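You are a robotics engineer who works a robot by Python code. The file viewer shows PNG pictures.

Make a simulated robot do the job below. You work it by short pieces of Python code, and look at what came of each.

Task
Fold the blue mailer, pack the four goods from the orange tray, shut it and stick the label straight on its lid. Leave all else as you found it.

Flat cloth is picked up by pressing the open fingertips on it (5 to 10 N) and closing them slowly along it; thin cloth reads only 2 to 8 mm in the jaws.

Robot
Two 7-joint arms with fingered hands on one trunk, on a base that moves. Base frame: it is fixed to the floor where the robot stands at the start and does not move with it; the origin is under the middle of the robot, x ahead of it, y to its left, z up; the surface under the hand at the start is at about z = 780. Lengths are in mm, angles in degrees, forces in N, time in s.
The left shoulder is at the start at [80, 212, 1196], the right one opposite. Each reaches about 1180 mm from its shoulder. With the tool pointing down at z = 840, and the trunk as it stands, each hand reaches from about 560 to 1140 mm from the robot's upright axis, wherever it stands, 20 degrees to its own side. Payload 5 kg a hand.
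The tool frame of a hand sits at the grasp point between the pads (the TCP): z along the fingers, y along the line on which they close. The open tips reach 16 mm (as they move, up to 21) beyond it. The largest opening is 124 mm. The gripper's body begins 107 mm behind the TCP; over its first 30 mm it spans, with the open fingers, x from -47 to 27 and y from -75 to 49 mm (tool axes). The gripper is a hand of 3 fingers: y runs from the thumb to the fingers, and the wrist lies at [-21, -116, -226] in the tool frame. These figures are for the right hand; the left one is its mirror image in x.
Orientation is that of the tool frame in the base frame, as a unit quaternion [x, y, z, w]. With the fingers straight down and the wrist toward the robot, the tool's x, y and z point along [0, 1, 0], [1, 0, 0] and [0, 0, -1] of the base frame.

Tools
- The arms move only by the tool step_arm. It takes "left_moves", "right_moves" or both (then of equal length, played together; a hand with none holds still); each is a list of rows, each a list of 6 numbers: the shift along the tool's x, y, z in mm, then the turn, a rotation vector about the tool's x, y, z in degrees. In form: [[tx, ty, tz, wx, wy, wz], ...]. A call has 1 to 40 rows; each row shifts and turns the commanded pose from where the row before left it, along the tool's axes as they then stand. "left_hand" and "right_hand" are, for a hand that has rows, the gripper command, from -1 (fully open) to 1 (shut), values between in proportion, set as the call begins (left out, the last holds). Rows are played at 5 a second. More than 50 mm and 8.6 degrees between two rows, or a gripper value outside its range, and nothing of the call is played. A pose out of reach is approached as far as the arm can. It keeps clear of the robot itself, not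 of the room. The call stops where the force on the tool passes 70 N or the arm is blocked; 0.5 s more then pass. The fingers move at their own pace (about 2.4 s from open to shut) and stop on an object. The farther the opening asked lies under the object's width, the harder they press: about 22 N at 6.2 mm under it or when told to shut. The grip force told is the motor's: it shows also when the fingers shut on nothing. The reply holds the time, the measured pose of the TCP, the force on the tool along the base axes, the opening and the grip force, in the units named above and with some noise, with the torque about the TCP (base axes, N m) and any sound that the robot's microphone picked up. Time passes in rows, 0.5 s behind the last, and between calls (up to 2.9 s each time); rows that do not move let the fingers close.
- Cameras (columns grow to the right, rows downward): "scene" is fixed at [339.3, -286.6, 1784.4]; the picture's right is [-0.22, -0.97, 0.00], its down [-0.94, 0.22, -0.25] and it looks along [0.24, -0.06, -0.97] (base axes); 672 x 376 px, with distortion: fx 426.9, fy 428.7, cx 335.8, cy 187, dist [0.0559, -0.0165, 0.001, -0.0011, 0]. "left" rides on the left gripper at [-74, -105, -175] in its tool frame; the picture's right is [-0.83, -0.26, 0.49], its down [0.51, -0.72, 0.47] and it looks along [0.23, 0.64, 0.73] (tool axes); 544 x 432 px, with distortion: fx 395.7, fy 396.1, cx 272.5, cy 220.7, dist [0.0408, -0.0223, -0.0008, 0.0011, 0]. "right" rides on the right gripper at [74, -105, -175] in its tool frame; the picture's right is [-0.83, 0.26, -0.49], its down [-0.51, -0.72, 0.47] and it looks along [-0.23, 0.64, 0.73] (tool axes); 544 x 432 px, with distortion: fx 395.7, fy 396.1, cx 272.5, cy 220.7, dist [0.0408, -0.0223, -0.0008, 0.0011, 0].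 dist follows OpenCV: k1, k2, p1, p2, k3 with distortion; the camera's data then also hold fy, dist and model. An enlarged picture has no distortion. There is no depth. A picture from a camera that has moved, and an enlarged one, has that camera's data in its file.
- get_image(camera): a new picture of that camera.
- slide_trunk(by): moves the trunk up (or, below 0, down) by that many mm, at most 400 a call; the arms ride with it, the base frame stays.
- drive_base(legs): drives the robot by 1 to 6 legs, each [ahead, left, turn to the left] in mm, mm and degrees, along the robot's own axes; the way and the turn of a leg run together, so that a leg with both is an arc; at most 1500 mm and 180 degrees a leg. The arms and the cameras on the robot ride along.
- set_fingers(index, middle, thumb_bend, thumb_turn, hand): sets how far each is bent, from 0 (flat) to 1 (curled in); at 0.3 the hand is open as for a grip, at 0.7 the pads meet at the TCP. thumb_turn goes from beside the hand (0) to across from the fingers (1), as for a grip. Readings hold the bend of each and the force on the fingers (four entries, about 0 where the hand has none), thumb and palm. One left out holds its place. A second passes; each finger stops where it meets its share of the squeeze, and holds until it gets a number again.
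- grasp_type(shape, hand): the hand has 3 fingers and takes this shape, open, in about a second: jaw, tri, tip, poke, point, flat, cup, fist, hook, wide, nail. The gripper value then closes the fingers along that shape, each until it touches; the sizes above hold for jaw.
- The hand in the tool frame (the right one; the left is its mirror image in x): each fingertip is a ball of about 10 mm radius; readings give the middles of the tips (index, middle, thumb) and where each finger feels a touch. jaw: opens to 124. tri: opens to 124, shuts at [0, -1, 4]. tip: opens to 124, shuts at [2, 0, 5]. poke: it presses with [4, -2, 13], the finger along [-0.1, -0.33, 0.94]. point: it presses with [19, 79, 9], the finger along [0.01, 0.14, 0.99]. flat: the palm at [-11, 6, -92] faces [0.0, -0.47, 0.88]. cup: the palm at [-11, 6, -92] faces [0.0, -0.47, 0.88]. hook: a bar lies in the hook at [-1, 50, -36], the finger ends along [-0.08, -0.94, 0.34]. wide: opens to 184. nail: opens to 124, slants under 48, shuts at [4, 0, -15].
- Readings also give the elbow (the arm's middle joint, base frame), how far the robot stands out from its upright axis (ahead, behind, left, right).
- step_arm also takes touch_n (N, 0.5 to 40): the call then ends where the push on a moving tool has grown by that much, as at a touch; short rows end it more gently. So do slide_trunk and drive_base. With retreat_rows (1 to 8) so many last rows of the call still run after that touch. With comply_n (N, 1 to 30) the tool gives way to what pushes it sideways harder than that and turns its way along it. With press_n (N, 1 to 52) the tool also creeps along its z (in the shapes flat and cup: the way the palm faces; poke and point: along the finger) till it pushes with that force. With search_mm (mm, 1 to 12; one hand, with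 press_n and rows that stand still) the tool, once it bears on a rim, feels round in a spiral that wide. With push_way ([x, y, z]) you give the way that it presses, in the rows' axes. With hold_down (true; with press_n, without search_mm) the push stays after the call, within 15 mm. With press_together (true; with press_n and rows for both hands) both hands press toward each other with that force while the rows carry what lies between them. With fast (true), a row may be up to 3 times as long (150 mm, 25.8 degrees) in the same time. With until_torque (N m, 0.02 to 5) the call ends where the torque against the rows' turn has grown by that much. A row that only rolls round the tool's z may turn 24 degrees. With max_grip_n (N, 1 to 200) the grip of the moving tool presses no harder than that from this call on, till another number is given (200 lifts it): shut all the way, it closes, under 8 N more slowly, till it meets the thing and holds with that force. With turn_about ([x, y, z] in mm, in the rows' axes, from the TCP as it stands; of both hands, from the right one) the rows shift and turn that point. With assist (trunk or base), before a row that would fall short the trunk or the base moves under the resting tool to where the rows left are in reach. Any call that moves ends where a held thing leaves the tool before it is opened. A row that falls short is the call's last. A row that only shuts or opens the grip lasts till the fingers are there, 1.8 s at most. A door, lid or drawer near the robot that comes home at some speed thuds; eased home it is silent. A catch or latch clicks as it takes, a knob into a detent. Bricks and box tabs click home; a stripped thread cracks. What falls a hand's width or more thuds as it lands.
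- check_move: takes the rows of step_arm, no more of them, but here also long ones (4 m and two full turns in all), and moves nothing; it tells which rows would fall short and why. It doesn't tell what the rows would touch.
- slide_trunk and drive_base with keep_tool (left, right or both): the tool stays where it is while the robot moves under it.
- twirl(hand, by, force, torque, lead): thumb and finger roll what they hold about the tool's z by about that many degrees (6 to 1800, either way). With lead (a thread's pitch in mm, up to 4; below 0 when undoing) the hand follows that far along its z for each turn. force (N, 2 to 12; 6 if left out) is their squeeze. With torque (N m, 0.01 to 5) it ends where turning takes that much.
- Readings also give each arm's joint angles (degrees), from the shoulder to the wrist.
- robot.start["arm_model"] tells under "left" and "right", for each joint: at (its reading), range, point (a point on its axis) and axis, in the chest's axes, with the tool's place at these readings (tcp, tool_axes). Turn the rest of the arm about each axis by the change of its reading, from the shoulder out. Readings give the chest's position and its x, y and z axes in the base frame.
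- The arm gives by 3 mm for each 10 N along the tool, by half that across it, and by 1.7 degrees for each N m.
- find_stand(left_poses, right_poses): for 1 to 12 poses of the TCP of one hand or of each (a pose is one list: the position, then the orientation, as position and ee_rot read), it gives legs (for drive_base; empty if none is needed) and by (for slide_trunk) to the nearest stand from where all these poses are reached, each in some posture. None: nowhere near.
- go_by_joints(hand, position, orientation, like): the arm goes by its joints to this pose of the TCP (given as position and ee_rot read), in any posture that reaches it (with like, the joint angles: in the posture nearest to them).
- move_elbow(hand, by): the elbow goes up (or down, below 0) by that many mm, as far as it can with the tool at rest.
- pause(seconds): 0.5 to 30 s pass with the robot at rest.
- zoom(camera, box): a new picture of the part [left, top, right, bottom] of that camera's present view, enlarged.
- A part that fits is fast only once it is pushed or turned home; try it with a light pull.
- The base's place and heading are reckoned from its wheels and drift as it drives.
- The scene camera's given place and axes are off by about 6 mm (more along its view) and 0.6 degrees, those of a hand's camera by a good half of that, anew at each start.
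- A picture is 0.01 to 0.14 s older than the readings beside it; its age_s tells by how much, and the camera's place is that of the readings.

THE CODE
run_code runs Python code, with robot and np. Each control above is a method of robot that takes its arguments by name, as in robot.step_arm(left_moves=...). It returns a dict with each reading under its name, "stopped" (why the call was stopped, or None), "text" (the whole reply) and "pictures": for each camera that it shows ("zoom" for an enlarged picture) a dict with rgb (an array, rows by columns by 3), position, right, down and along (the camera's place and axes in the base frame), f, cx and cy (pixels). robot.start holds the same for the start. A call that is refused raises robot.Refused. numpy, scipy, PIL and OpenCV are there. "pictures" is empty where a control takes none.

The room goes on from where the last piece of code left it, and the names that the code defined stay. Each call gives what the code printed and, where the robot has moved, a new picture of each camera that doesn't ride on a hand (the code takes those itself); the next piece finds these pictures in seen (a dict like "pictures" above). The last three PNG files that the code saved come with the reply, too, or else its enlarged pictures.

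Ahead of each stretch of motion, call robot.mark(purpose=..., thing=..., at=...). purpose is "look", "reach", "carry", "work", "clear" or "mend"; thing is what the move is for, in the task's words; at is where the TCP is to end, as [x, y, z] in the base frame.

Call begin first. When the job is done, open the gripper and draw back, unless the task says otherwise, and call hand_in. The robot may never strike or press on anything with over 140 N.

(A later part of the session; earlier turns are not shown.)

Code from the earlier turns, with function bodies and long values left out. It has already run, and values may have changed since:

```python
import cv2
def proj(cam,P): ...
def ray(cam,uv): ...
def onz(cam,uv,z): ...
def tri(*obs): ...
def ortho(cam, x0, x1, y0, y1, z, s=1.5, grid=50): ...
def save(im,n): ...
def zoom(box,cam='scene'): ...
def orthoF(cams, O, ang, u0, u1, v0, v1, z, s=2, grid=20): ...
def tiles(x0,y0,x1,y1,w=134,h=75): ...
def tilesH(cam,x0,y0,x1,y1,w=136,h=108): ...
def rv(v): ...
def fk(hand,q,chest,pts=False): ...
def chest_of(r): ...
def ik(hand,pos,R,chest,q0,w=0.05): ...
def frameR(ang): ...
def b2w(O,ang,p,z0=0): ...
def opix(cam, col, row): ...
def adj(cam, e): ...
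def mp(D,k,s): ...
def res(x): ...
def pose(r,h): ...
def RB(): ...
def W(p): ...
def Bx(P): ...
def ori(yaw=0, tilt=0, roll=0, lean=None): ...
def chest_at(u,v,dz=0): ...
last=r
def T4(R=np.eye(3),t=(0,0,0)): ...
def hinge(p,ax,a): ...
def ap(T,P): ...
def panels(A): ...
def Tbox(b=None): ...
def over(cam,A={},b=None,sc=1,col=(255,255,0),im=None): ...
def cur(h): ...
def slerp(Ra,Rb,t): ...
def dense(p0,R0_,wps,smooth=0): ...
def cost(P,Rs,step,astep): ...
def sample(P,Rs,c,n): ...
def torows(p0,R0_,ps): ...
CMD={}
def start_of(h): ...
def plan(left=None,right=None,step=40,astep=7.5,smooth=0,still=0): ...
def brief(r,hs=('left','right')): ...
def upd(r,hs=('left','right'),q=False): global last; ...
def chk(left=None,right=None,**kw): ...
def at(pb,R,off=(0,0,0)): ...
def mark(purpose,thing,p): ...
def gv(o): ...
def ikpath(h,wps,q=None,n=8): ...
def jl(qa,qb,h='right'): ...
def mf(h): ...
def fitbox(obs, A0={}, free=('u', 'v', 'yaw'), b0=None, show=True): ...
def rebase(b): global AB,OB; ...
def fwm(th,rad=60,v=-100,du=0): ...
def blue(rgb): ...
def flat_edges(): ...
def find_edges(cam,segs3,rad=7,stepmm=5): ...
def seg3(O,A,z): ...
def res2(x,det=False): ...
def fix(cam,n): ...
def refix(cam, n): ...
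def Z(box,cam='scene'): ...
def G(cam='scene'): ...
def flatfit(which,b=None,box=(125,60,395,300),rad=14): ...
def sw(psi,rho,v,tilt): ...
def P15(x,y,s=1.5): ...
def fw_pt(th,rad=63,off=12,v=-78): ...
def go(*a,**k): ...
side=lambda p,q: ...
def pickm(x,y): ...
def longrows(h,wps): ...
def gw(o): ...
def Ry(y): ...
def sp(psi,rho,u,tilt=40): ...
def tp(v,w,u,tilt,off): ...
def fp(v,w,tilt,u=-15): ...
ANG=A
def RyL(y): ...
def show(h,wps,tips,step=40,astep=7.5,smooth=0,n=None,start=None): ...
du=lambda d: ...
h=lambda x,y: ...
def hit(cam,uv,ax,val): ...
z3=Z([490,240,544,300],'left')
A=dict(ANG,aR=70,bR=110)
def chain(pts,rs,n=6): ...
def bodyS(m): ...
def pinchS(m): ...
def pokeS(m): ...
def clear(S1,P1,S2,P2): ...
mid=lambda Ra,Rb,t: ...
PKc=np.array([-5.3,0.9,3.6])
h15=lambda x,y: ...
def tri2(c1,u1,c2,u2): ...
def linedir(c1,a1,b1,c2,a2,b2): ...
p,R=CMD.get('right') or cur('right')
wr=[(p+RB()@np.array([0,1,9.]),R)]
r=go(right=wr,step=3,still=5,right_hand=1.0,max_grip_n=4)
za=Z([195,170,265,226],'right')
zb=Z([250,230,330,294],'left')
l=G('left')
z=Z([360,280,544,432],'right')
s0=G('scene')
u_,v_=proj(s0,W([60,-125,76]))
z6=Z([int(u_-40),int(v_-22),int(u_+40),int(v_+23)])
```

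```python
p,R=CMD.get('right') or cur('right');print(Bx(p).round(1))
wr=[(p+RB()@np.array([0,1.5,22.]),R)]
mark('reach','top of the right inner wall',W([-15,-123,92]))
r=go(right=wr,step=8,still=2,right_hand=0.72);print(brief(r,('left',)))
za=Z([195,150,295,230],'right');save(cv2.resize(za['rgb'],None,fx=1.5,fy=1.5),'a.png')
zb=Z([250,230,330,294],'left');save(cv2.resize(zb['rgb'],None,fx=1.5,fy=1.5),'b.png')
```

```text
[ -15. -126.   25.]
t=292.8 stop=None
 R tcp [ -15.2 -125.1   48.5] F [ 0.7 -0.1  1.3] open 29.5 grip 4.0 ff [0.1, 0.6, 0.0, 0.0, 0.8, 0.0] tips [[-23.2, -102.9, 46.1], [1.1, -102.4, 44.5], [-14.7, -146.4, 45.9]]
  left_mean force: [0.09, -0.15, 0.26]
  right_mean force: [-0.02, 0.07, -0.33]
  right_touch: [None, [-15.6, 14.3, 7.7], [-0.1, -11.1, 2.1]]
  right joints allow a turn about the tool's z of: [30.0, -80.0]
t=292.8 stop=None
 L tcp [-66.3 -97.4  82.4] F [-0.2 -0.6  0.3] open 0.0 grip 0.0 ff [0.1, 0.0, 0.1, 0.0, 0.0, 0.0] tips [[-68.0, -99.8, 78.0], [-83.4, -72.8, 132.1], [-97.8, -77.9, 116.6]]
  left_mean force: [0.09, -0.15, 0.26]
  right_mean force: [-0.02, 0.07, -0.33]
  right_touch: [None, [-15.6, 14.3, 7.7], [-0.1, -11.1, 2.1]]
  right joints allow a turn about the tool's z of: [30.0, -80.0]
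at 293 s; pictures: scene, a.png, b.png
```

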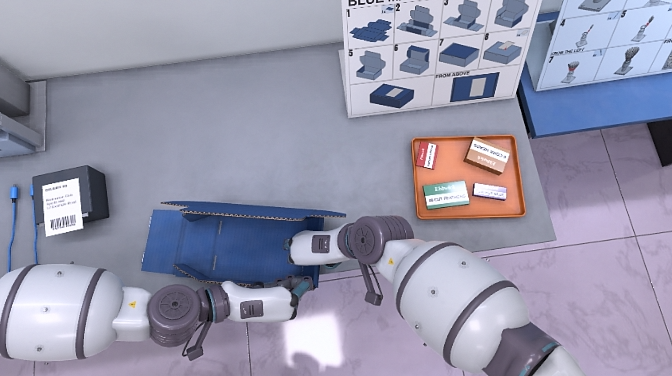

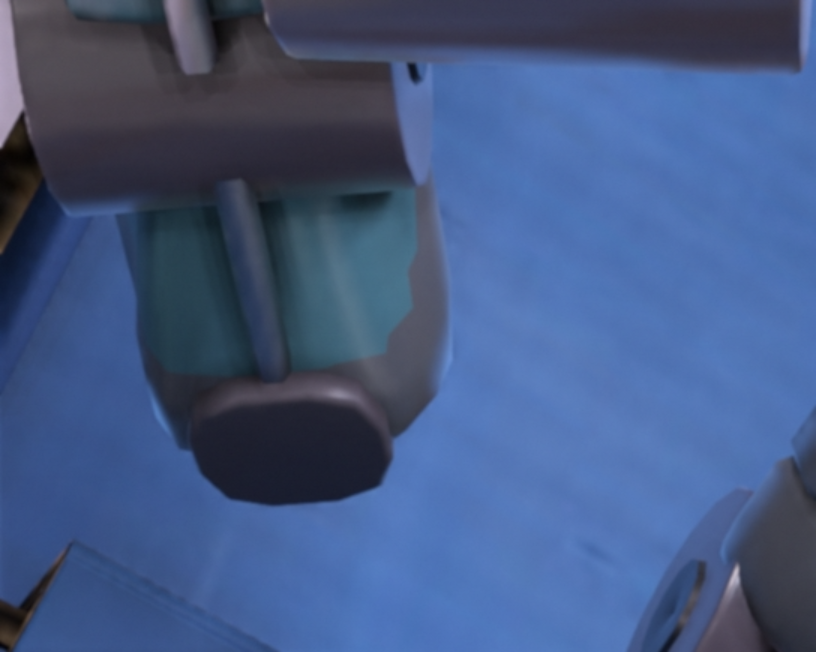

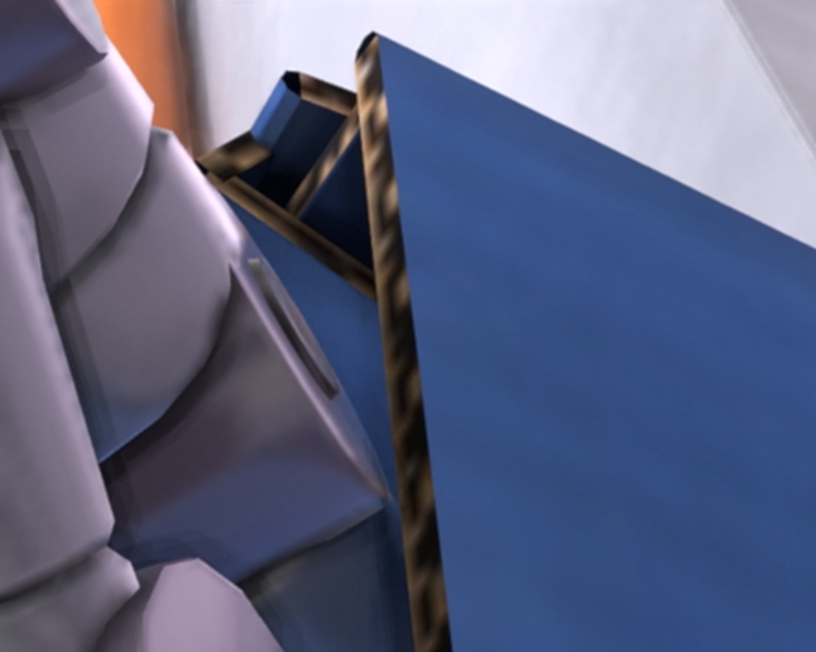

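```python
s1=Z([130,190,250,300]);s2=Z([250,190,370,300]);r_=G('right')
save(np.hstack([s1['rgb'],s2['rgb']]),'a.png')
save(cv2.resize(r_['rgb'],None,fx=2,fy=2,interpolation=cv2.INTER_CUBIC),'c.png')
```

```text
at 293 s; pictures: a.png, c.png
```

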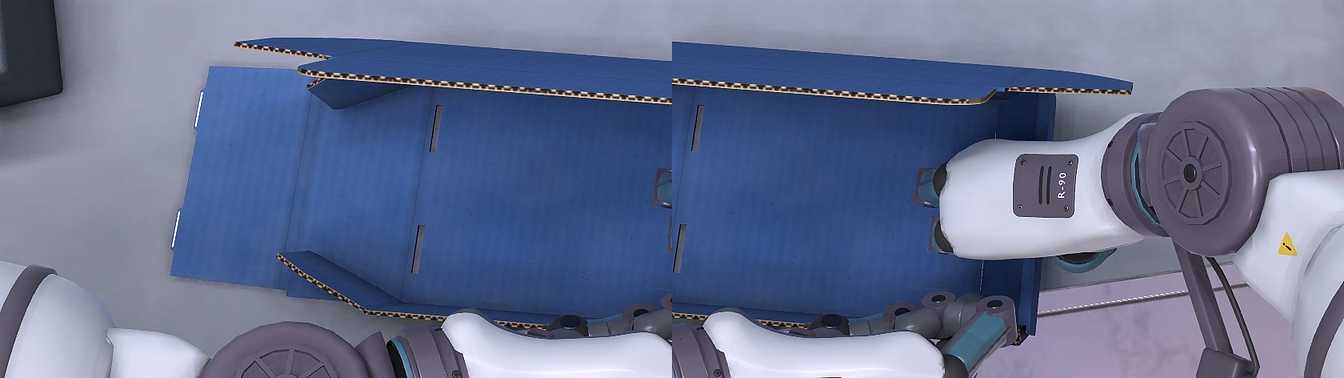

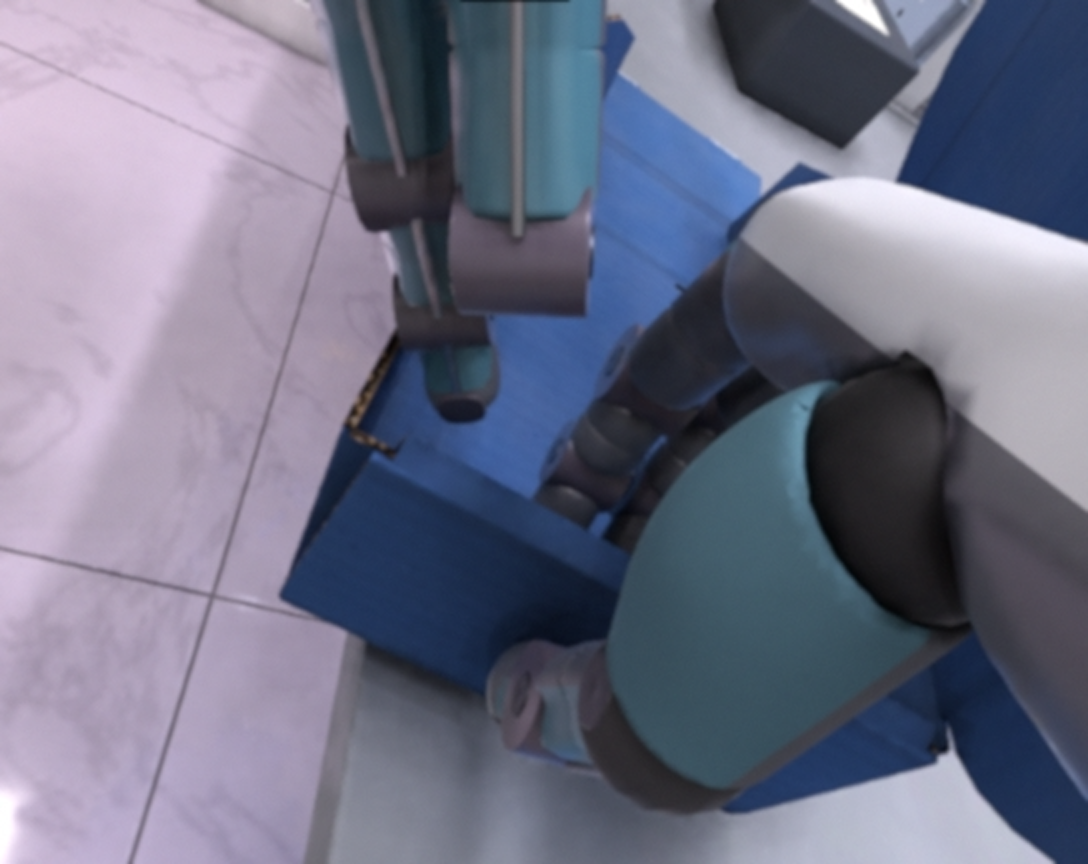

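```python
a_=lambda x,y:np.array([x,y],float)
obs=[(s1,a_(210,66),'bL',(70.9,279.3)),(s1,a_(170,274),'bL',(-70.9,279.3)),(s1,a_(436,105),'base',(57,119.7)),(s1,a_(436,152),'base',(25,115)),(s1,a_(419,225),'base',(-25,119.7)),(s1,a_(418,274),'base',(-57,115)),
(s1,a_(234,45),'WL',(272.9,178.6,1)),(s1,a_(330,56),'WL',(296,112,1)),(s2,a_(1132-672,93),'WR',(272.9,-178.6,1)),(s1,a_(367,312),'F',(-151.8,121,1)),(s1,a_(277,256),'eFL',(-134,193.1,1)),(s1,a_(309,87),'eBL',(134,193.1,1)),
(s2,a_(1020-672,344),'F',(-151.8,-121,1)),(s2,a_(1036-672,337),'SR',(-78,-199.5,0)),(r_,h(935,752),'B',(152.2,-121,1)),(r_,h(350,427),'F',(-151.8,-121,1)),(r_,h(375,450),'SR',(-78,-199.5,0)),(r_,h(280,596),'SR',(-78,-123.5,0))]
b,A=fitbox(obs,ANG,free=('u','v','yaw','F','B','Lid','SR','eFL','eBL'))
rebase(b);ANG.update(A);ANG.update(aR=42,bR=115)
print(brief(last))
```

```text
{'u': -1.3, 'v': -11.0, 'yaw': 0.3, 'F': 83.5, 'B': 82.8, 'Lid': 23.4, 'SR': 88.6, 'eFL': 22.8, 'eBL': 26.2} res mm [-1.6  0.2 -1.2  0.8 -1.2 -0.6 -1.3 -0.6 -1.9 -0.2 -1.4 -0.2  2.  -0.2  5.7  0.5  1.7  0.3 -1.  -0.2 -1.  -0.5 -1.6  0.4  0.3 -0.6 -3.6 -3.3 -1.3  0.3 -2.
  2.1 -2.5  3.9 -1.2 -0.2]
box at [ 485.92 -141.85] -17.281333883049825
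t=292.8 stop=None
 L tcp [-65.4 -86.1  82.4] F [-0.2 -0.6  0.3] open 0.0 grip 0.0 ff [0.1, 0.0, 0.1, 0.0, 0.0, 0.0] tips [[-67.2, -88.4, 78.0], [-82.4, -61.4, 132.1], [-96.8, -66.3, 116.6]]
 R tcp [ -14.5 -114.    48.5] F [ 0.7 -0.1  1.3] open 29.5 grip 4.0 ff [0.1, 0.6, 0.0, 0.0, 0.8, 0.0] tips [[-22.4, -91.8, 46.1], [2.0, -91.4, 44.5], [-14.1, -135.3, 45.9]]
  left_mean force: [0.09, -0.15, 0.26]
  right_mean force: [-0.02, 0.07, -0.33]
  right_touch: [None, [-15.6, 14.3, 7.7], [-0.1, -11.1, 2.1]]
  right joints allow a turn about the tool's z of: [30.0, -80.0]
at 293 s; pictures: none, as the robot has not moved
```

```python
Rq=ori(0,lean=[-52,0,0]);R0=start_of('left')[1]
wl=[(W([-66,-72,112]),R0),(W([-45,90,118]),mid(R0,Rq,.7)),(W([-10,178,86]),Rq)]
p,R=start_of('right');Rr=ori(90,3)
wr=[(W([-16,-114,75]),Rr),(W([-20,-120,101]),Rr),(W([-22,-126.5,102]),Rr)]
rows,_=plan(left=wl,right=wr,smooth=1)
t=robot.check_move(left_moves=rows['left'],right_moves=rows['right'])['text'];print(len(rows['left']),t[:300])
if 'fall short' not in t:
    mark('mend','top of the right inner wall',wr[-1][0])
    r=go(left=wl,right=wr,smooth=1)
    l=G('left');s=Z([110,180,370,326]);r_=G('right')
    save(over(s,ANG,sc=1.5),'a.png'); save(over(l,ANG,sc=1.5),'b.png');save(over(r_,ANG,sc=1.5),'c.png')
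```

```text
16 every row is in reach
left fingertips at the last pose, as now bent (base frame): [[527.0, 27.0, 868.0], [540.0, 84.0, 893.0], [534.0, 66.0, 905.0]]
right fingertips at the last pose, as now bent (base frame): [[426.0, -232.0, 881.0], [449.0, -239.0, 880.0], [420.0, -279.0, 880.0]]
  !! left off by [-2.7  1.  -0.9], 0.4 deg
t=297.4 stop=None
 L tcp [-12.7 179.   85.1] F [0.4 0.  0.5] open 0.0 grip 0.1 ff [0.1, 0.0, 0.0, 0.0, 0.0, 0.0] tips [[-11.7, 173.9, 86.1], [-17.2, 231.3, 110.0], [-15.8, 213.3, 122.1]]
 R tcp [ -22.9 -127.7  103.1] F [ 0.4  0.3 -0.3] open 25.0 grip 0.3 ff [1.0, 0.0, 0.0, 0.1, 1.1, 0.0] tips [[-30.8, -103.4, 99.2], [-7.0, -106.2, 98.3], [-22.5, -151.9, 97.6]]
  right_touch: [[10.2, 15.6, 8.1], None, [-1.3, -14.1, 5.7]]
  left joints allow a turn about the tool's z of: [360.0, -140.0]
  right joints allow a turn about the tool's z of: [40.0, -90.0]
at 297 s; pictures: scene, a.png, b.png, c.png
```

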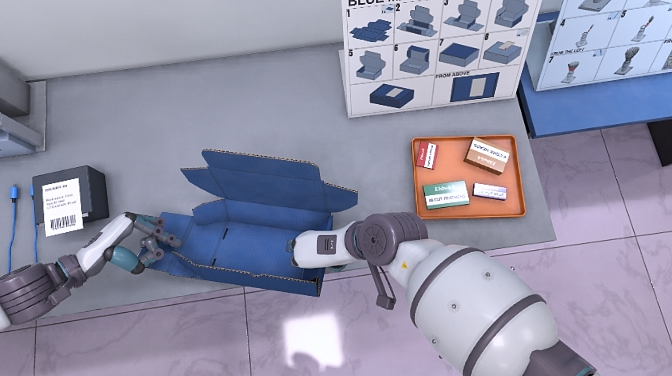

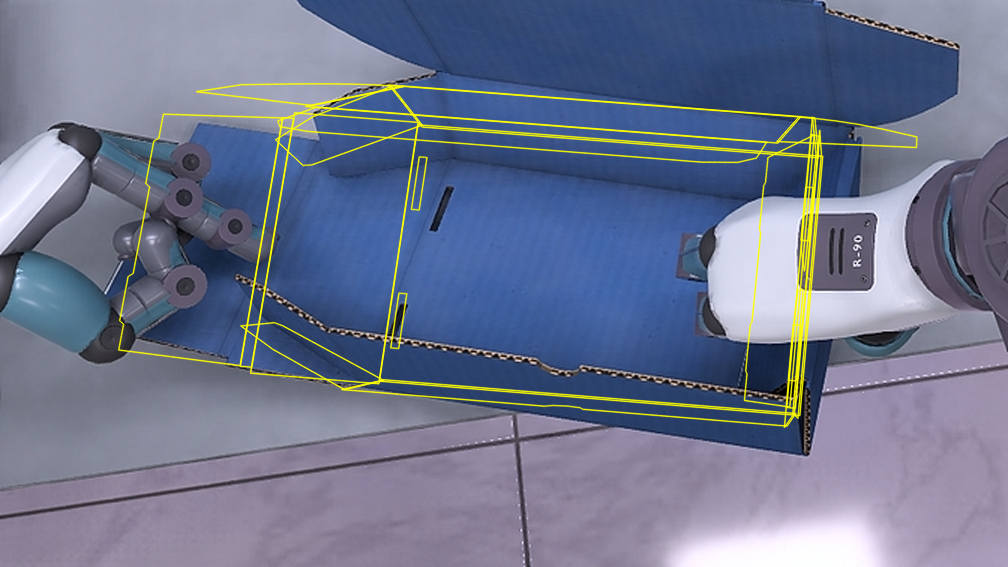

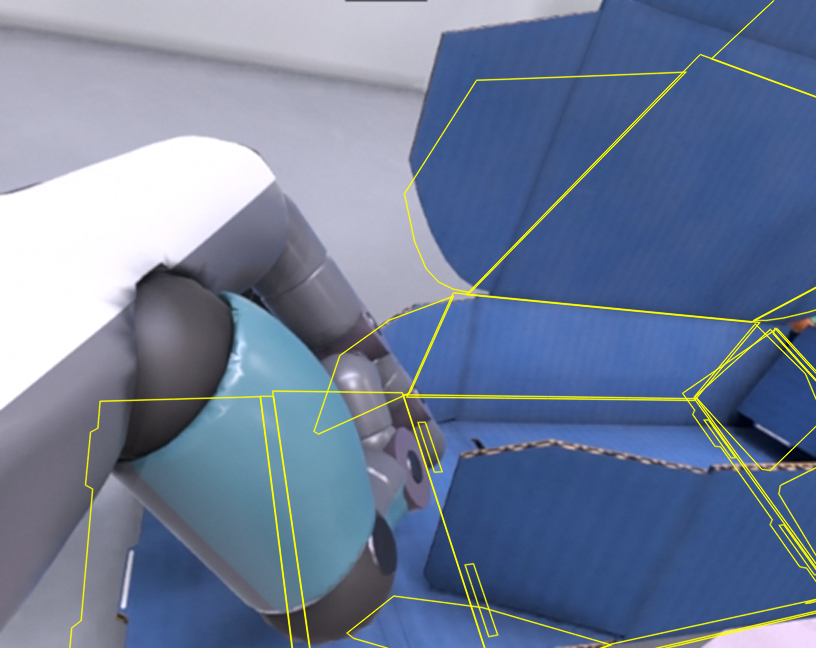

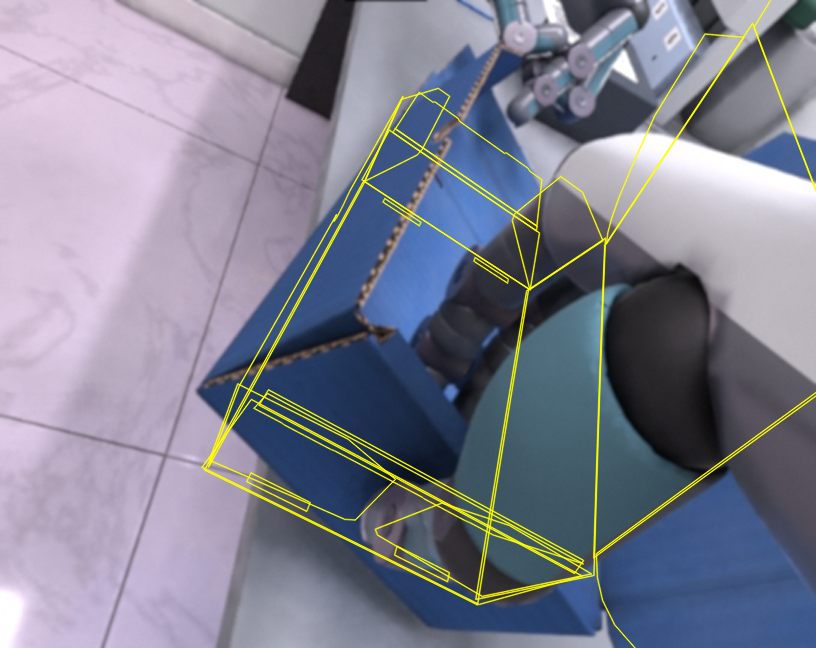

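```python
pL,RL_=cur('left')
def toolhit(cam,uv,x):
    o=RL_.T@(cam['position']-pL);d=RL_.T@ray(cam,np.array(uv,float));return (o+d*(x-o[0])/d[0]).round(1)
for n,uv,x in(('idx PIP',(185,198),-21),('idx DIP',(232,228),-20),('mid PIP',(190,160),4),('MCP',(85,140),-20),('th1',(108,340),-14),('th2',(185,285),-20)):
    print(n,toolhit(s,h15(*uv),x))
s0=G('scene');u_,v_=proj(s0,pL+RL_@np.array([0,0,-50]));z7=Z([int(u_-50),int(v_-30),int(u_+50),int(v_+30)]);save(cv2.resize(z7['rgb'],None,fx=1.5,fy=1.5),'a.png')
z8=Z([310,0,460,110],'right');save(cv2.resize(z8['rgb'],None,fx=1.5,fy=1.5),'b.png')
obs=[(s,h15(447,186),'base',(57,119.7)),(s,h15(437,231),'base',(25,115)),(s,h15(196,123),'bL',(70.9,279.3)),(s,h15(326,327),'F',(-151.8,121,1)),(s,h15(808,395),'F',(-151.8,-121,1)),(s,h15(806,455),'SR',(-78,-123.5,0)),(s,h15(860,139),'SR',(78,-199.5,0)),
(s,h15(438,72),'B',(152.2,113)),(s,h15(958,47),'WR',(272.9,-178.6,1)),(r_,h15(198,390),'SR',(-78,-123.5,0)),(r_,h15(430,625),'SR',(78,-123.5,0)),(r_,h15(595,636),'SR',(78,-199.5,0)),(r_,h15(372,337),'SR',(-78,-199.5,0)),(l,h15(441,34),'WL',(272.9,178.6,1))]
b,A=fitbox(obs,ANG,free=('u','v','w','yaw','rx','ry','F','B','Lid','SR'),b0=dict(u=0,v=0,w=25,yaw=-4,rx=0,ry=20))
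save(over(s,A,b,sc=1.5),'c.png')
T=Tbox(b);print([Bx(ap(T,np.array([u,v,0.]))).round(0) for u,v in((76.5,123),(76.5,-123),(-76.5,123),(-76.5,-123),(71,280))])
p,R=cur('right');print('tcp in box',(np.linalg.inv(T)@np.r_[p,1]).round(1))
```

```text
idx PIP [-21.   18.2 -44.9]
idx DIP [-20.    6.4 -18. ]
mid PIP [  4.   41.7 -39.6]
MCP [-20.   39.4 -98.2]
th1 [-14.  -58.  -67.1]
th2 [-20.  -26.2 -36.4]
{'u': -18.9, 'v': -16.5, 'w': 42.3, 'yaw': -4.2, 'rx': -3.2, 'ry': 25.5, 'F': 83.7, 'B': 84.0, 'Lid': 21.6, 'SR': 87.3} res mm [-1.1 -1.8 -0.8 -1.3  2.5  5.   0.6 -0.3 -6.  -0.6  1.6 -2.3  1.2 -3.5  5.1  0.1 -1.   0.  -0.9 -0.5 -0.7 -1.7 -2.  -1.7 -1.8  0.9  1.9 -3.2]
[array([ 57., 100.,   3.]), array([  42., -145.,   16.]), array([-80., 112.,  69.]), array([ -95., -133.,   82.]), array([ 62., 257.,  -3.])]
tcp in box [ -21.1 -114.3   50.7    1. ]
at 297 s; pictures: a.png, b.png, c.png
```

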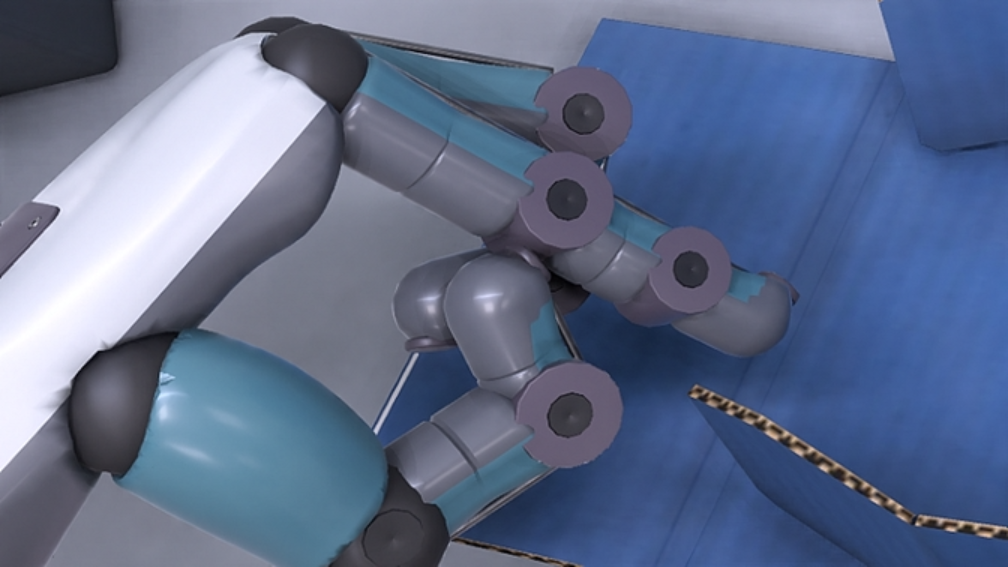

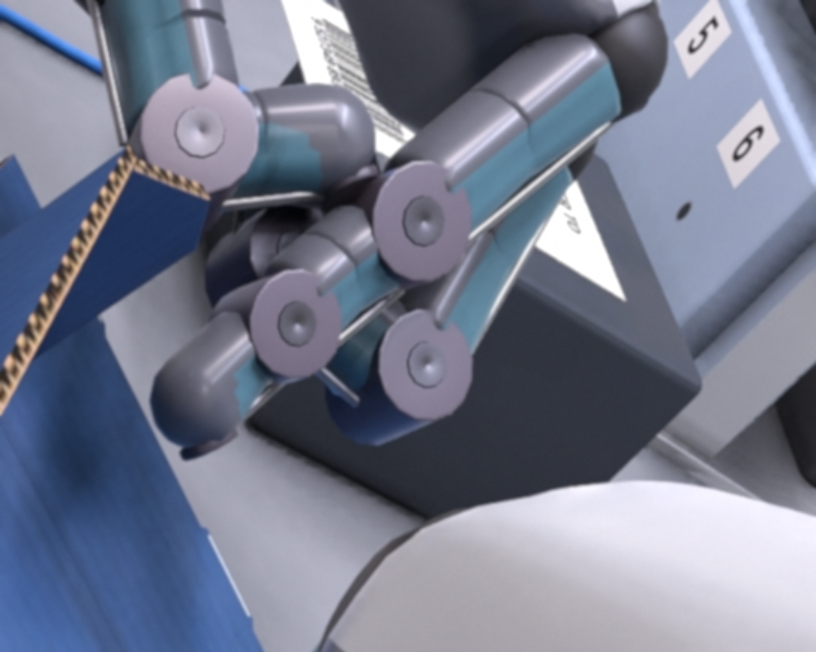

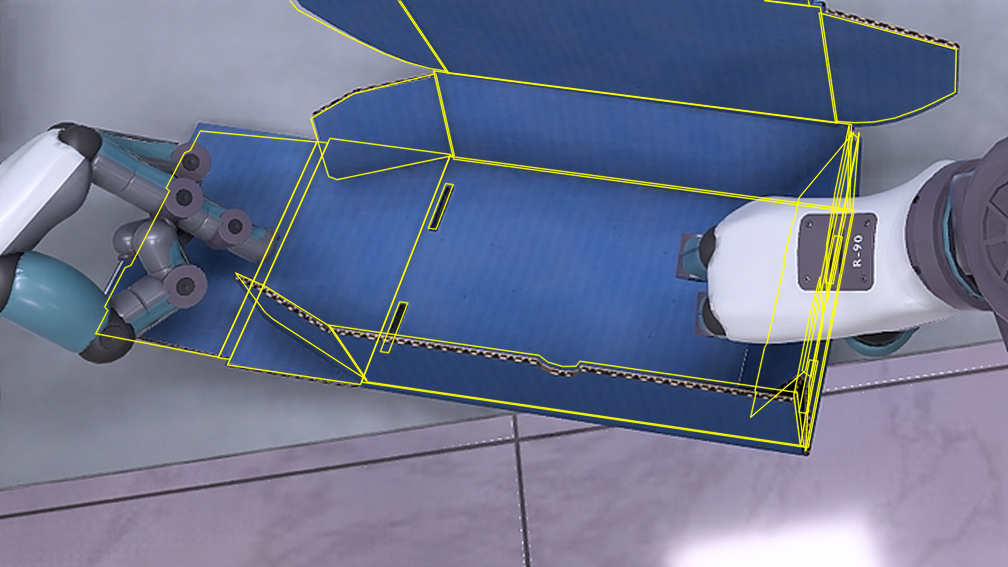

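```python
Rr=ori(90,3)
wr=[(W([-18,-126,92]),Rr),(W([2,-123,62]),Rr),(W([10,-122,50]),Rr),(W([10,-122,45]),Rr)]
wl=[(W([15,180,92]),Rq),(W([24,182,90]),Rq)]
rows,_=plan(left=wl,right=wr,smooth=1,step=9)
t=robot.check_move(left_moves=rows['left'],right_moves=rows['right'])['text'];print(len(rows['left']),t[:300])
if 'fall short' not in t:
    mark('mend','blue mailer',wr[-1][0])
    r=go(left=wl,right=wr,smooth=1,step=9,still=1,right_hand=1.0,max_grip_n=9)
    l=G('left');s=Z([110,160,370,306]);r_=G('right')
    bb=dict(u=31,v=-2,yaw=0)
    save(over(s,ANG,bb,sc=1.5),'a.png'); save(over(l,ANG,bb,sc=1.5),'b.png');save(over(r_,ANG,bb,sc=1.5),'c.png')
```

```text
8 every row is in reach
left fingertips at the last pose, as now bent (base frame): [[563.0, 19.0, 874.0], [575.0, 76.0, 898.0], [570.0, 58.0, 910.0]]
right fingertips at the last pose, as now bent (base frame): [[458.0, -237.0, 823.0], [480.0, -247.0, 823.0], [451.0, -285.0, 822.0]]
  !! left off by [ 0.6 -0.   1.9], 0.5 deg
  !! right off by [-1.2 -1.   3.1], 0.6 deg
t=299.7 stop=None
 L tcp [ 24.6 182.   91.9] F [ 0.5  0.1 -0.1] open 0.0 grip 0.1 ff [0.1, 0.0, 0.0, 0.1, 0.0, 0.1] tips [[25.6, 176.9, 93.0], [19.3, 234.3, 116.7], [20.7, 216.3, 128.8]]
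 R tcp [   8.8 -123.    48.1] F [-2.5 -0.4  4.8] open 12.8 grip 8.5 ff [1.6, 3.4, 0.1, 0.0, 5.6, 0.0] tips [[0.8, -109.1, 45.1], [24.5, -107.3, 44.5], [8.8, -134.9, 45.6]]
  right_touch: [[8.0, 5.1, 3.2], [-15.8, 7.6, 4.1], [1.1, -2.8, 2.7]]
  left joints allow a turn about the tool's z of: [360.0, -170.0]
  right joints allow a turn about the tool's z of: [40.0, -60.0]
at 300 s; pictures: scene, a.png, b.png, c.png
```

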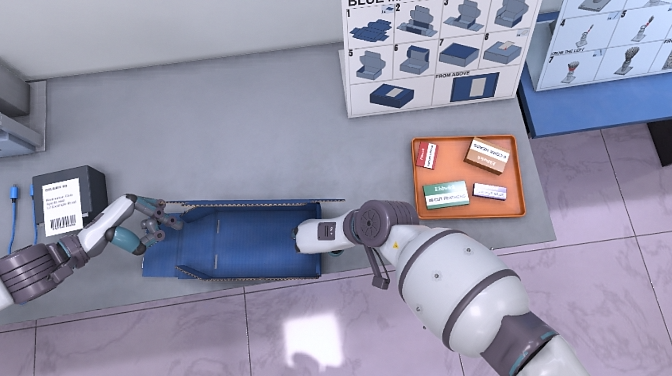

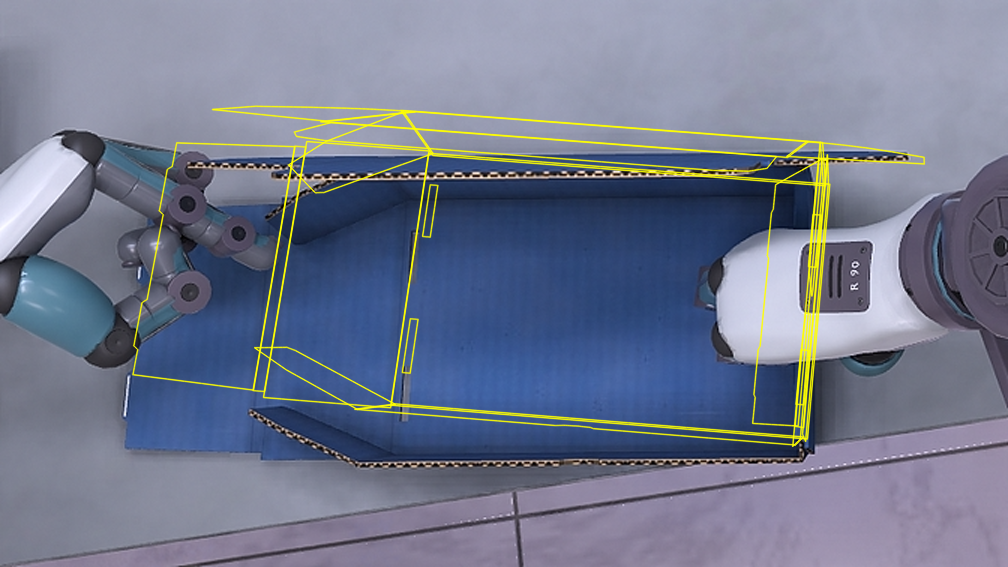

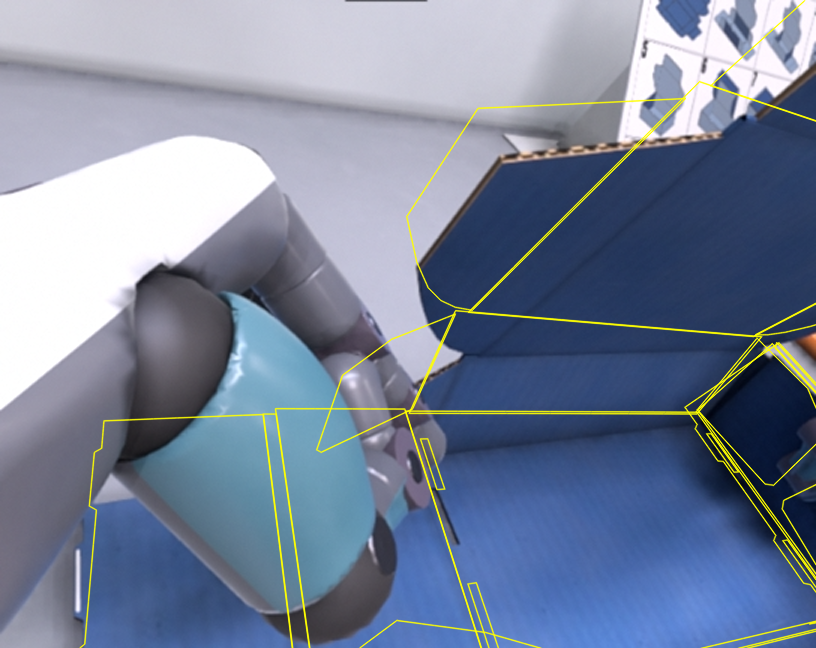

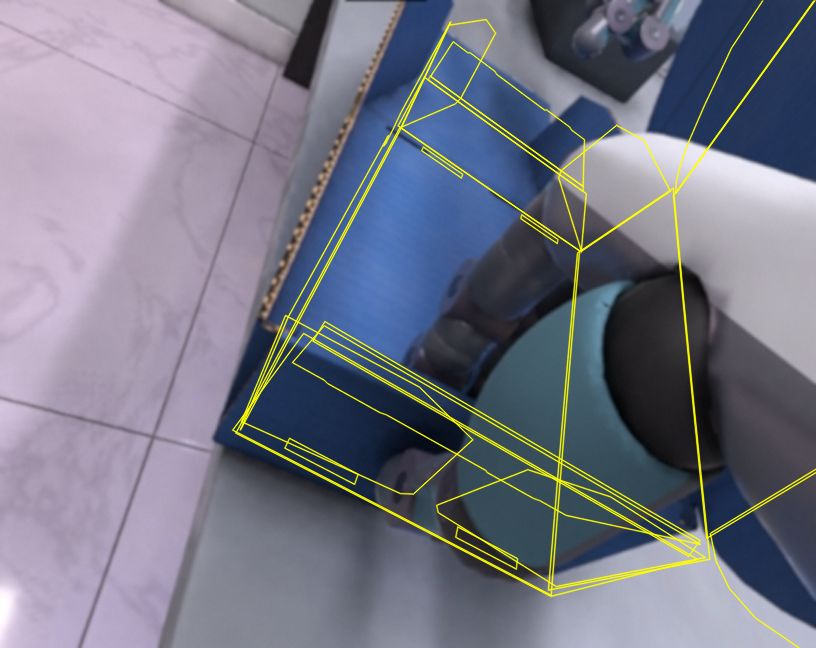

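```python
obs=[(s,h15(125,447),'bL',(-70.9,279.3)),(s,h15(413,231),'base',(57,119.7)),(s,h15(408,422),'base',(-57,115)),(s,h15(357,465),'F',(-151.8,121,1)),(s,h15(803,459),'F',(-151.8,-121,1)),(s,h15(814,452),'SR',(-78,-199.5,0)),(s,h15(260,459),'SL',(-78,199.5)),
(s,h15(187,165),'WL',(272.9,178.6,1)),(s,h15(908,157),'WR',(272.9,-178.6,1)),(s,h15(250,411),'eFL',(-134,193.1,1)),(s,h15(265,217),'eBL',(134,193.1,1)),
(l,h15(467,355),'B',(152.2,113)),(l,h15(502,158),'WL',(272.9,178.6,1)),(r_,h15(213,440),'SR',(-78,-123.5,0)),(r_,h15(262,320),'F',(-151.8,-121,1)),(r_,h15(693,522),'B',(152.2,-121,1))]
b,A=fitbox(obs,ANG,free=('u','v','yaw','F','B','Lid','SR','eFL','eBL'),b0=dict(u=15,v=0,yaw=5))
rebase(b);ANG.update(A);ANG.update(aR=60,bR=120)
print(brief(last))
z1=Z([440,215,544,380],'left');im=np.clip((z1['rgb']/130.)**0.7*255,0,255).astype(np.uint8);save(cv2.resize(im,None,fx=1.5,fy=1.5),'a.png')
za=Z([155,195,235,259],'right');save(cv2.resize(za['rgb'],None,fx=1.5,fy=1.5),'b.png')
```

```text
{'u': 12.9, 'v': 0.3, 'yaw': 5.2, 'F': 84.1, 'B': 83.0, 'Lid': 21.6, 'SR': 88.1, 'eFL': 23.1, 'eBL': 23.3} res mm [ 1.6  1.2 -1.  -0.2  0.1 -0.3 -0.2 -0.8 -0.1 -0.3 -0.  -3.1  1.3  0.4 -0.   1.1 -0.   0.6 -0.5 -0.2 -0.2  0.   2.  -1.6 -1.6 -1.6 -1.6 -1.8 -0.7 -1.3 -0.3
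  0.4]
box at [ 498.27 -145.42] -12.075530810011736
t=299.7 stop=None
 L tcp [ 28.2 179.9  91.9] F [ 0.5  0.1 -0.1] open 0.0 grip 0.1 ff [0.1, 0.0, 0.0, 0.1, 0.0, 0.1] tips [[28.8, 174.8, 93.0], [27.7, 232.4, 116.7], [27.5, 214.4, 128.8]]
 R tcp [ -15.2 -122.4   48.1] F [-2.5 -0.1  4.8] open 12.8 grip 8.5 ff [1.6, 3.4, 0.1, 0.0, 5.6, 0.0] tips [[-21.9, -107.9, 45.1], [1.8, -108.2, 44.5], [-16.3, -134.2, 45.6]]
  right_touch: [[8.0, 5.1, 3.2], [-15.8, 7.6, 4.1], [1.1, -2.8, 2.7]]
  left joints allow a turn about the tool's z of: [360.0, -170.0]
  right joints allow a turn about the tool's z of: [40.0, -60.0]
at 300 s; pictures: a.png, b.png
```

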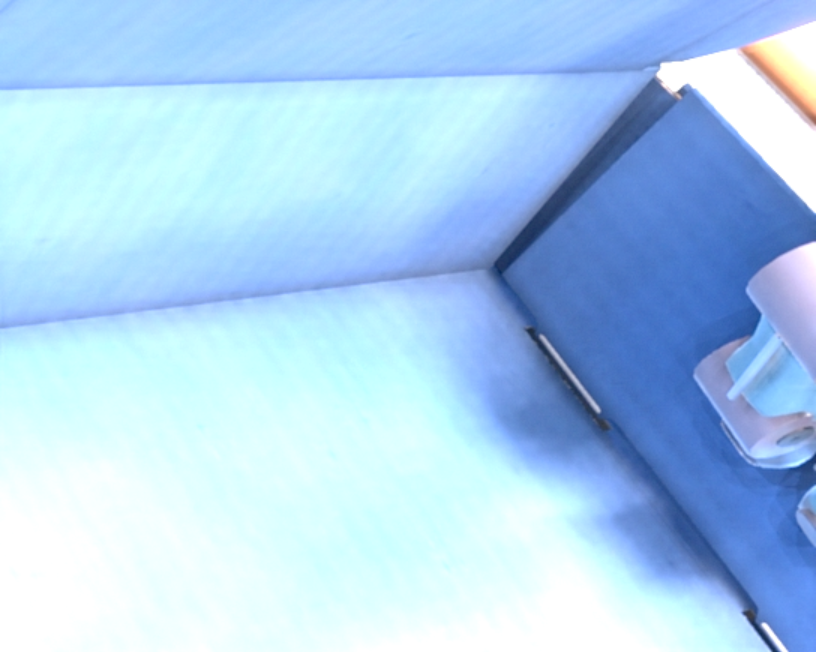

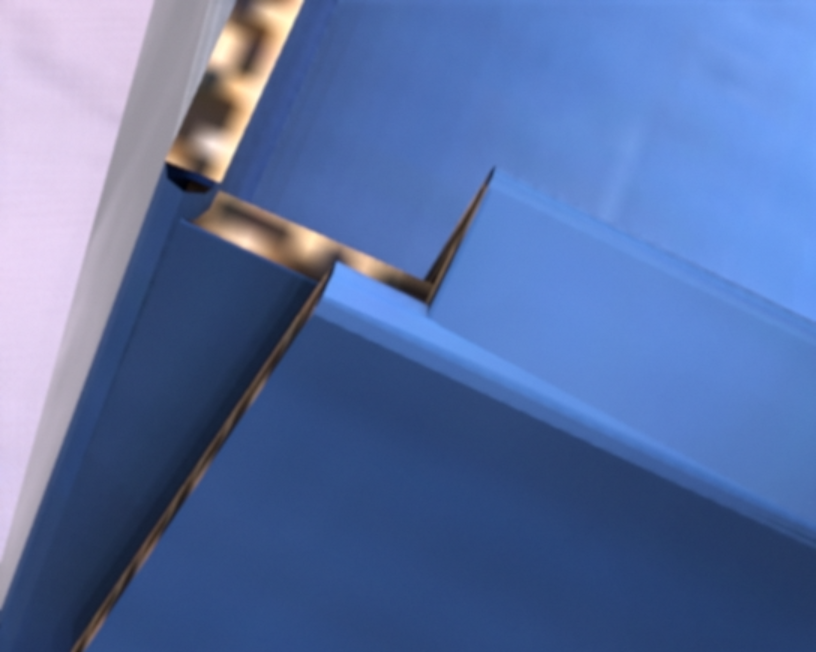

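```python
z3=Z([492,280,544,332],'left');im=np.clip((z3['rgb']/110.)**0.7*255,0,255).astype(np.uint8);save(cv2.resize(im,None,fx=2,fy=2,interpolation=cv2.INTER_CUBIC),'a.png');print(Bx(z3['position']).round(0))
```

```text
[-70. 280. 254.]
at 300 s; pictures: a.png
```

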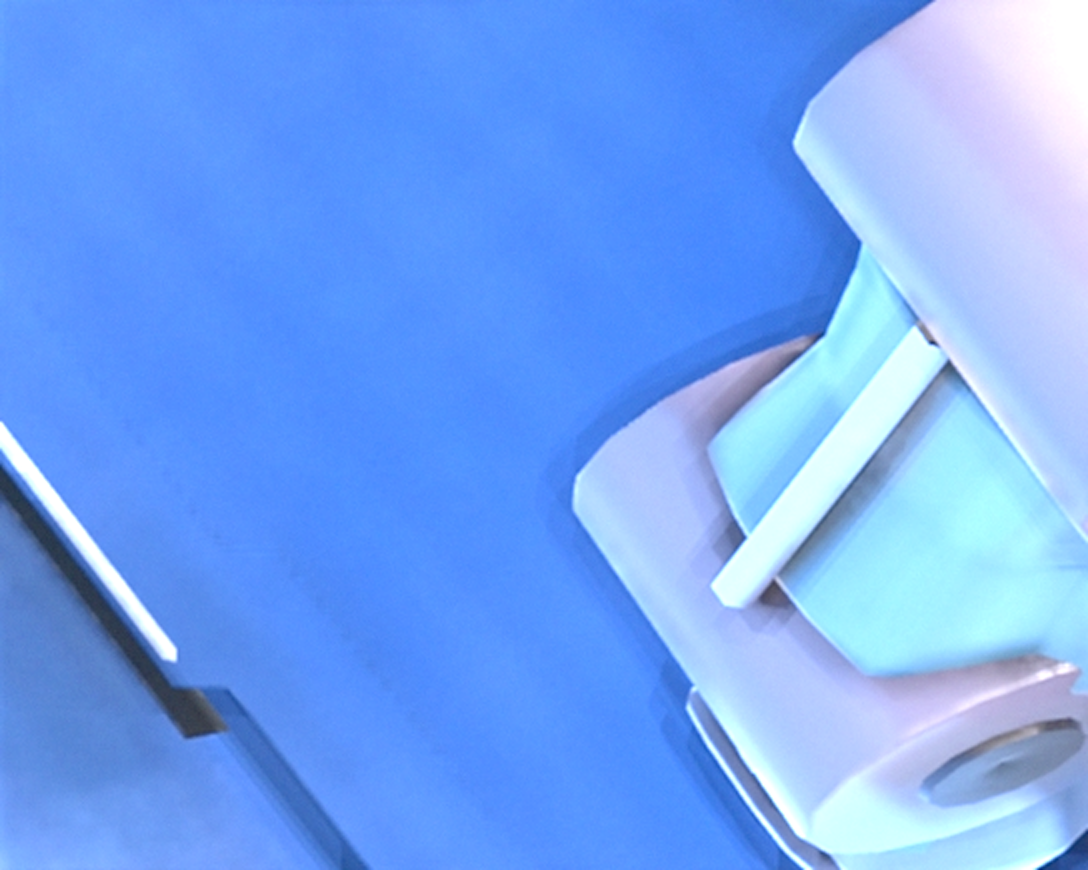

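```python
def pokeS(m): return np.array(chain([(5*m,1,3.6),(7*m,6.4,-18),(9*m,18,-45),(9*m,39,-98)],[10,12,13,13])+chain([(-12*m,-5,-56),(-14*m,12,-37),(-16*m,42,-40),(-16*m,39,-98)],[10,12,13,13])+chain([(8*m,-4,-50),(5*m,-26,-36),(0,-58,-67),(0,-55,-115)],[11,13,15,22])+bodyS(m))
def boxclear(S,P,A=None,skip=0,keys=None):
    A=A or ANG;T=Tbox();Pn=panels(A);C=S[skip:,:3]@P[1].T+P[0];out={}
    for k,(Tp,poly) in Pn.items():
        if k.startswith('slot') or (keys and k not in keys): continue
        Ti=np.linalg.inv(T@Tp);Q=C@Ti[:3,:3].T+Ti[:3,3];pl=poly[:,:2].astype(np.float32)
        d=np.array([np.hypot(max(0,-cv2.pointPolygonTest(pl,(float(q[0]),float(q[1])),True)),q[2]-1.1) for q in Q])-S[skip:,3]-1.1
        out[k]=(round(float(d.min())),int(d.argmin())+skip)
    return dict(sorted(out.items(),key=lambda x:x[1][0])[:5])
for yaw,ln,u in((0,50,5),(12,48,20),(8,48,16),(15,48,22)):
    Rk=frameR(yaw)@ori(0,lean=[-ln,0,0]);P=at([u,-107,12.5],Rk,PKc)
    print(yaw,ln,u,clear(pokeS(-1),P,pinchS(1),cur('right')),boxclear(pokeS(-1),P,skip=5))
```

```text
0 50 5 (np.float64(4.7), array([ -7.,   6., -18.]), array([-16.,  13.,   3.])) {'F': (-6, 63), 'base': (9, 29), 'bR': (14, 5), 'eBR': (16, 5), 'B': (19, 29)}
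12 48 20 (np.float64(3.3), array([ -4., -32., -42.]), array([ 9., 17., -7.])) {'F': (-8, 63), 'base': (11, 29), 'bR': (14, 5), 'B': (15, 29), 'eBR': (16, 5)}
8 48 16 (np.float64(4.6), array([ -5., -26., -36.]), array([ 9., 15., -2.])) {'F': (-6, 63), 'base': (11, 29), 'bR': (14, 5), 'B': (15, 29), 'eBR': (16, 5)}
15 48 22 (np.float64(1.6), array([ -4., -32., -42.]), array([ 9., 17., -7.])) {'F': (-9, 62), 'base': (11, 29), 'bR': (14, 5), 'B': (16, 29), 'eBR': (16, 5)}
at 300 s; pictures: none, as the robot has not moved
```

```python
for yaw,ln,u in((0,44,15),(0,42,20),(6,42,24),(10,42,30),(5,40,25),(0,38,22)):
    Rk=frameR(yaw)@ori(0,lean=[-ln,0,0]);P=at([u,-107,12.5],Rk,PKc)
    print(yaw,ln,u,clear(pokeS(-1),P,pinchS(1),cur('right')),boxclear(pokeS(-1),P,skip=5))
```

```text
0 44 15 (np.float64(6.6), array([ -5., -26., -36.]), array([ 9., 17., -7.])) {'B': (9, 29), 'F': (11, 63), 'bR': (12, 5), 'Lid': (13, 54), 'base': (14, 29)}
0 42 20 (np.float64(6.3), array([ -6., -22., -39.]), array([-16.,  17.,  -7.])) {'B': (5, 29), 'Lid': (7, 54), 'bR': (12, 5), 'eBR': (13, 5), 'base': (15, 29)}
6 42 24 (np.float64(3.8), array([ -5., -26., -36.]), array([-16.,  15.,  -2.])) {'B': (6, 29), 'F': (12, 63), 'Lid': (12, 17), 'bR': (12, 5), 'eBR': (14, 5)}
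10 42 30 (np.float64(0.9), array([ -5., -26., -36.]), array([-16.,  15.,  -2.])) {'B': (3, 29), 'Lid': (11, 17), 'F': (12, 63), 'bR': (13, 5), 'eBR': (14, 5)}
5 40 25 (np.float64(2.5), array([ -5., -26., -36.]), array([-16.,  17.,  -7.])) {'B': (4, 29), 'Lid': (9, 54), 'bR': (12, 5), 'eBR': (13, 5), 'base': (16, 5)}
0 38 22 (np.float64(3.2), array([ -6., -22., -39.]), array([-16.,  17.,  -7.])) {'B': (3, 29), 'Lid': (3, 54), 'bR': (11, 5), 'eBR': (12, 5), 'base': (16, 5)}
at 300 s; pictures: none, as the robot has not moved
```

```python
Rk=ori(0,lean=[-44,0,0])
wl=[at([4,120,62],mid(start_of('left')[1],Rk,.5),PKc),at([8,-20,36],Rk,PKc),at([14,-92,18],Rk,PKc)]
w2_=[at([14,-107,13],Rk,PKc),at([14,-109,3],Rk,PKc)]
Pd,Rs=dense(*start_of('left'),wl,1);c=cost(Pd,Rs,40,7.5)
ok=True
for P in sample(Pd,Rs,c,9):
    bc=boxclear(pokeS(-1),P);print(Bx(P[0]).round(0),float(clear(pokeS(-1),P,pinchS(1),cur('right'))[0]),list(bc.items())[:2]);ok&=list(bc.values())[0][0]>2
rows,_=plan(left=wl+w2_,smooth=1)
t=robot.check_move(left_moves=rows['left'])['text'];print(len(rows['left']),t[:100],ok)
if ok and 'fall short' not in t:
    mark('reach','foot of the right inner wall',w2_[-1][0])
    r=go(left=wl,smooth=1,q=True)
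    r=go(left=w2_,smooth=1,step=6,still=1);print(brief(r,('right',)))
    l=G('left');s=Z([110,160,370,306])
    save(over(s,ANG,sc=1.5),'a.png'); save(over(l,ANG,sc=1.5),'b.png')
```

```text
[ 17. 155.  77.] 208.0 [('eBL', (15, 29)), ('WL', (19, 14))]
[  5. 129.  62.] 183.9 [('eBL', (2, 29)), ('WL', (14, 17))]
[ 4. 99. 55.] 155.7 [('eBL', (11, 31)), ('WL', (11, 54))]
[ 5. 68. 50.] 127.8 [('WL', (11, 54)), ('Lid', (19, 17))]
[ 6. 37. 44.] 101.1 [('WL', (12, 54)), ('Lid', (13, 54))]
[ 7.  6. 39.] 77.2 [('Lid', (13, 54)), ('WL', (17, 54))]
[  8. -25.  32.] 55.6 [('Lid', (13, 54)), ('F', (18, 47))]
[ 11. -55.  25.] 33.2 [('base', (13, 0)), ('Lid', (13, 54))]
[ 13. -86.  17.] 13.5 [('base', (6, 0)), ('B', (11, 29))]
8 every row is in reach
left fingertips at the last pose, as now bent (base frame): [[489.0, -254.0, 7 False
at 300 s; pictures: scene
```

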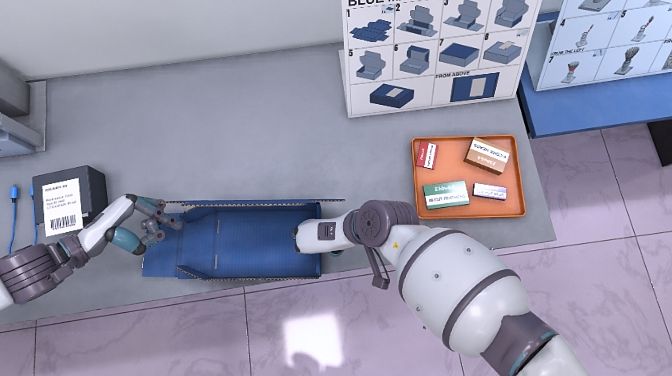

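```python
wl=[at([-2,115,76],mid(start_of('left')[1],Rk,.5),PKc),at([6,-20,40],Rk,PKc),at([14,-92,19],Rk,PKc)]
Pd,Rs=dense(*start_of('left'),wl,1);c=cost(Pd,Rs,40,7.5)
m=min(list(boxclear(pokeS(-1),P).values())[0][0] for P in sample(Pd,Rs,c,20));print(m)
rows,_=plan(left=wl+w2_,smooth=1)
t=robot.check_move(left_moves=rows['left'])['text'];print(len(rows['left']),t[:100])
if m>=4 and 'fall short' not in t:
    mark('reach','foot of the right inner wall',w2_[-1][0])
    r=go(left=wl,smooth=1,q=True)
    r=go(left=w2_,smooth=1,step=6,still=1);print(brief(r,('right',)))
    l=G('left');s=Z([110,160,370,306])
    save(over(s,ANG,sc=1.5),'a.png'); save(over(l,ANG,sc=1.5),'b.png')
```

```text
7
8 every row is in reach
left fingertips at the last pose, as now bent (base frame): [[489.0, -254.0, 7
  !! left off by [-0.9  1.4 -2.6], 0.3 deg
  !! left off by [ 3.2  1.9 10.3], 0.9 deg
t=304.3 stop=None
 L tcp [  16.3 -100.8   12.2] F [ 2.4  8.8 18.9] open 0.0 grip 0.1 ff [19.8, 0.0, 0.0, 0.1, 0.0, 0.1] tips [[14.8, -106.2, 13.7], [10.9, -52.3, 43.8], [10.4, -71.0, 53.6]]
  left_touch: [[1.9, 2.7, 13.3], None, [-12.2, -1.7, -46.9]]
  right_touch: [[7.8, 3.9, 2.3], [-16.0, 6.0, 3.5], [0.4, -3.6, 2.1]]
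  left joints allow a turn about the tool's z of: [350.0, -110.0]
t=304.3 stop=None
 R tcp [ -14.9 -122.7   47.9] F [ 1.7 -4.   3.5] open 12.3 grip 8.5 ff [1.2, 5.3, 0.1, 0.0, 7.0, 0.0] tips [[-21.6, -108.2, 44.8], [1.3, -110.8, 43.9], [-15.4, -136.1, 45.4]]
  left_touch: [[1.9, 2.7, 13.3], None, [-12.2, -1.7, -46.9]]
  right_touch: [[7.8, 3.9, 2.3], [-16.0, 6.0, 3.5], [0.4, -3.6, 2.1]]
  left joints allow a turn about the tool's z of: [350.0, -110.0]
at 304 s; pictures: scene, a.png, b.png
```

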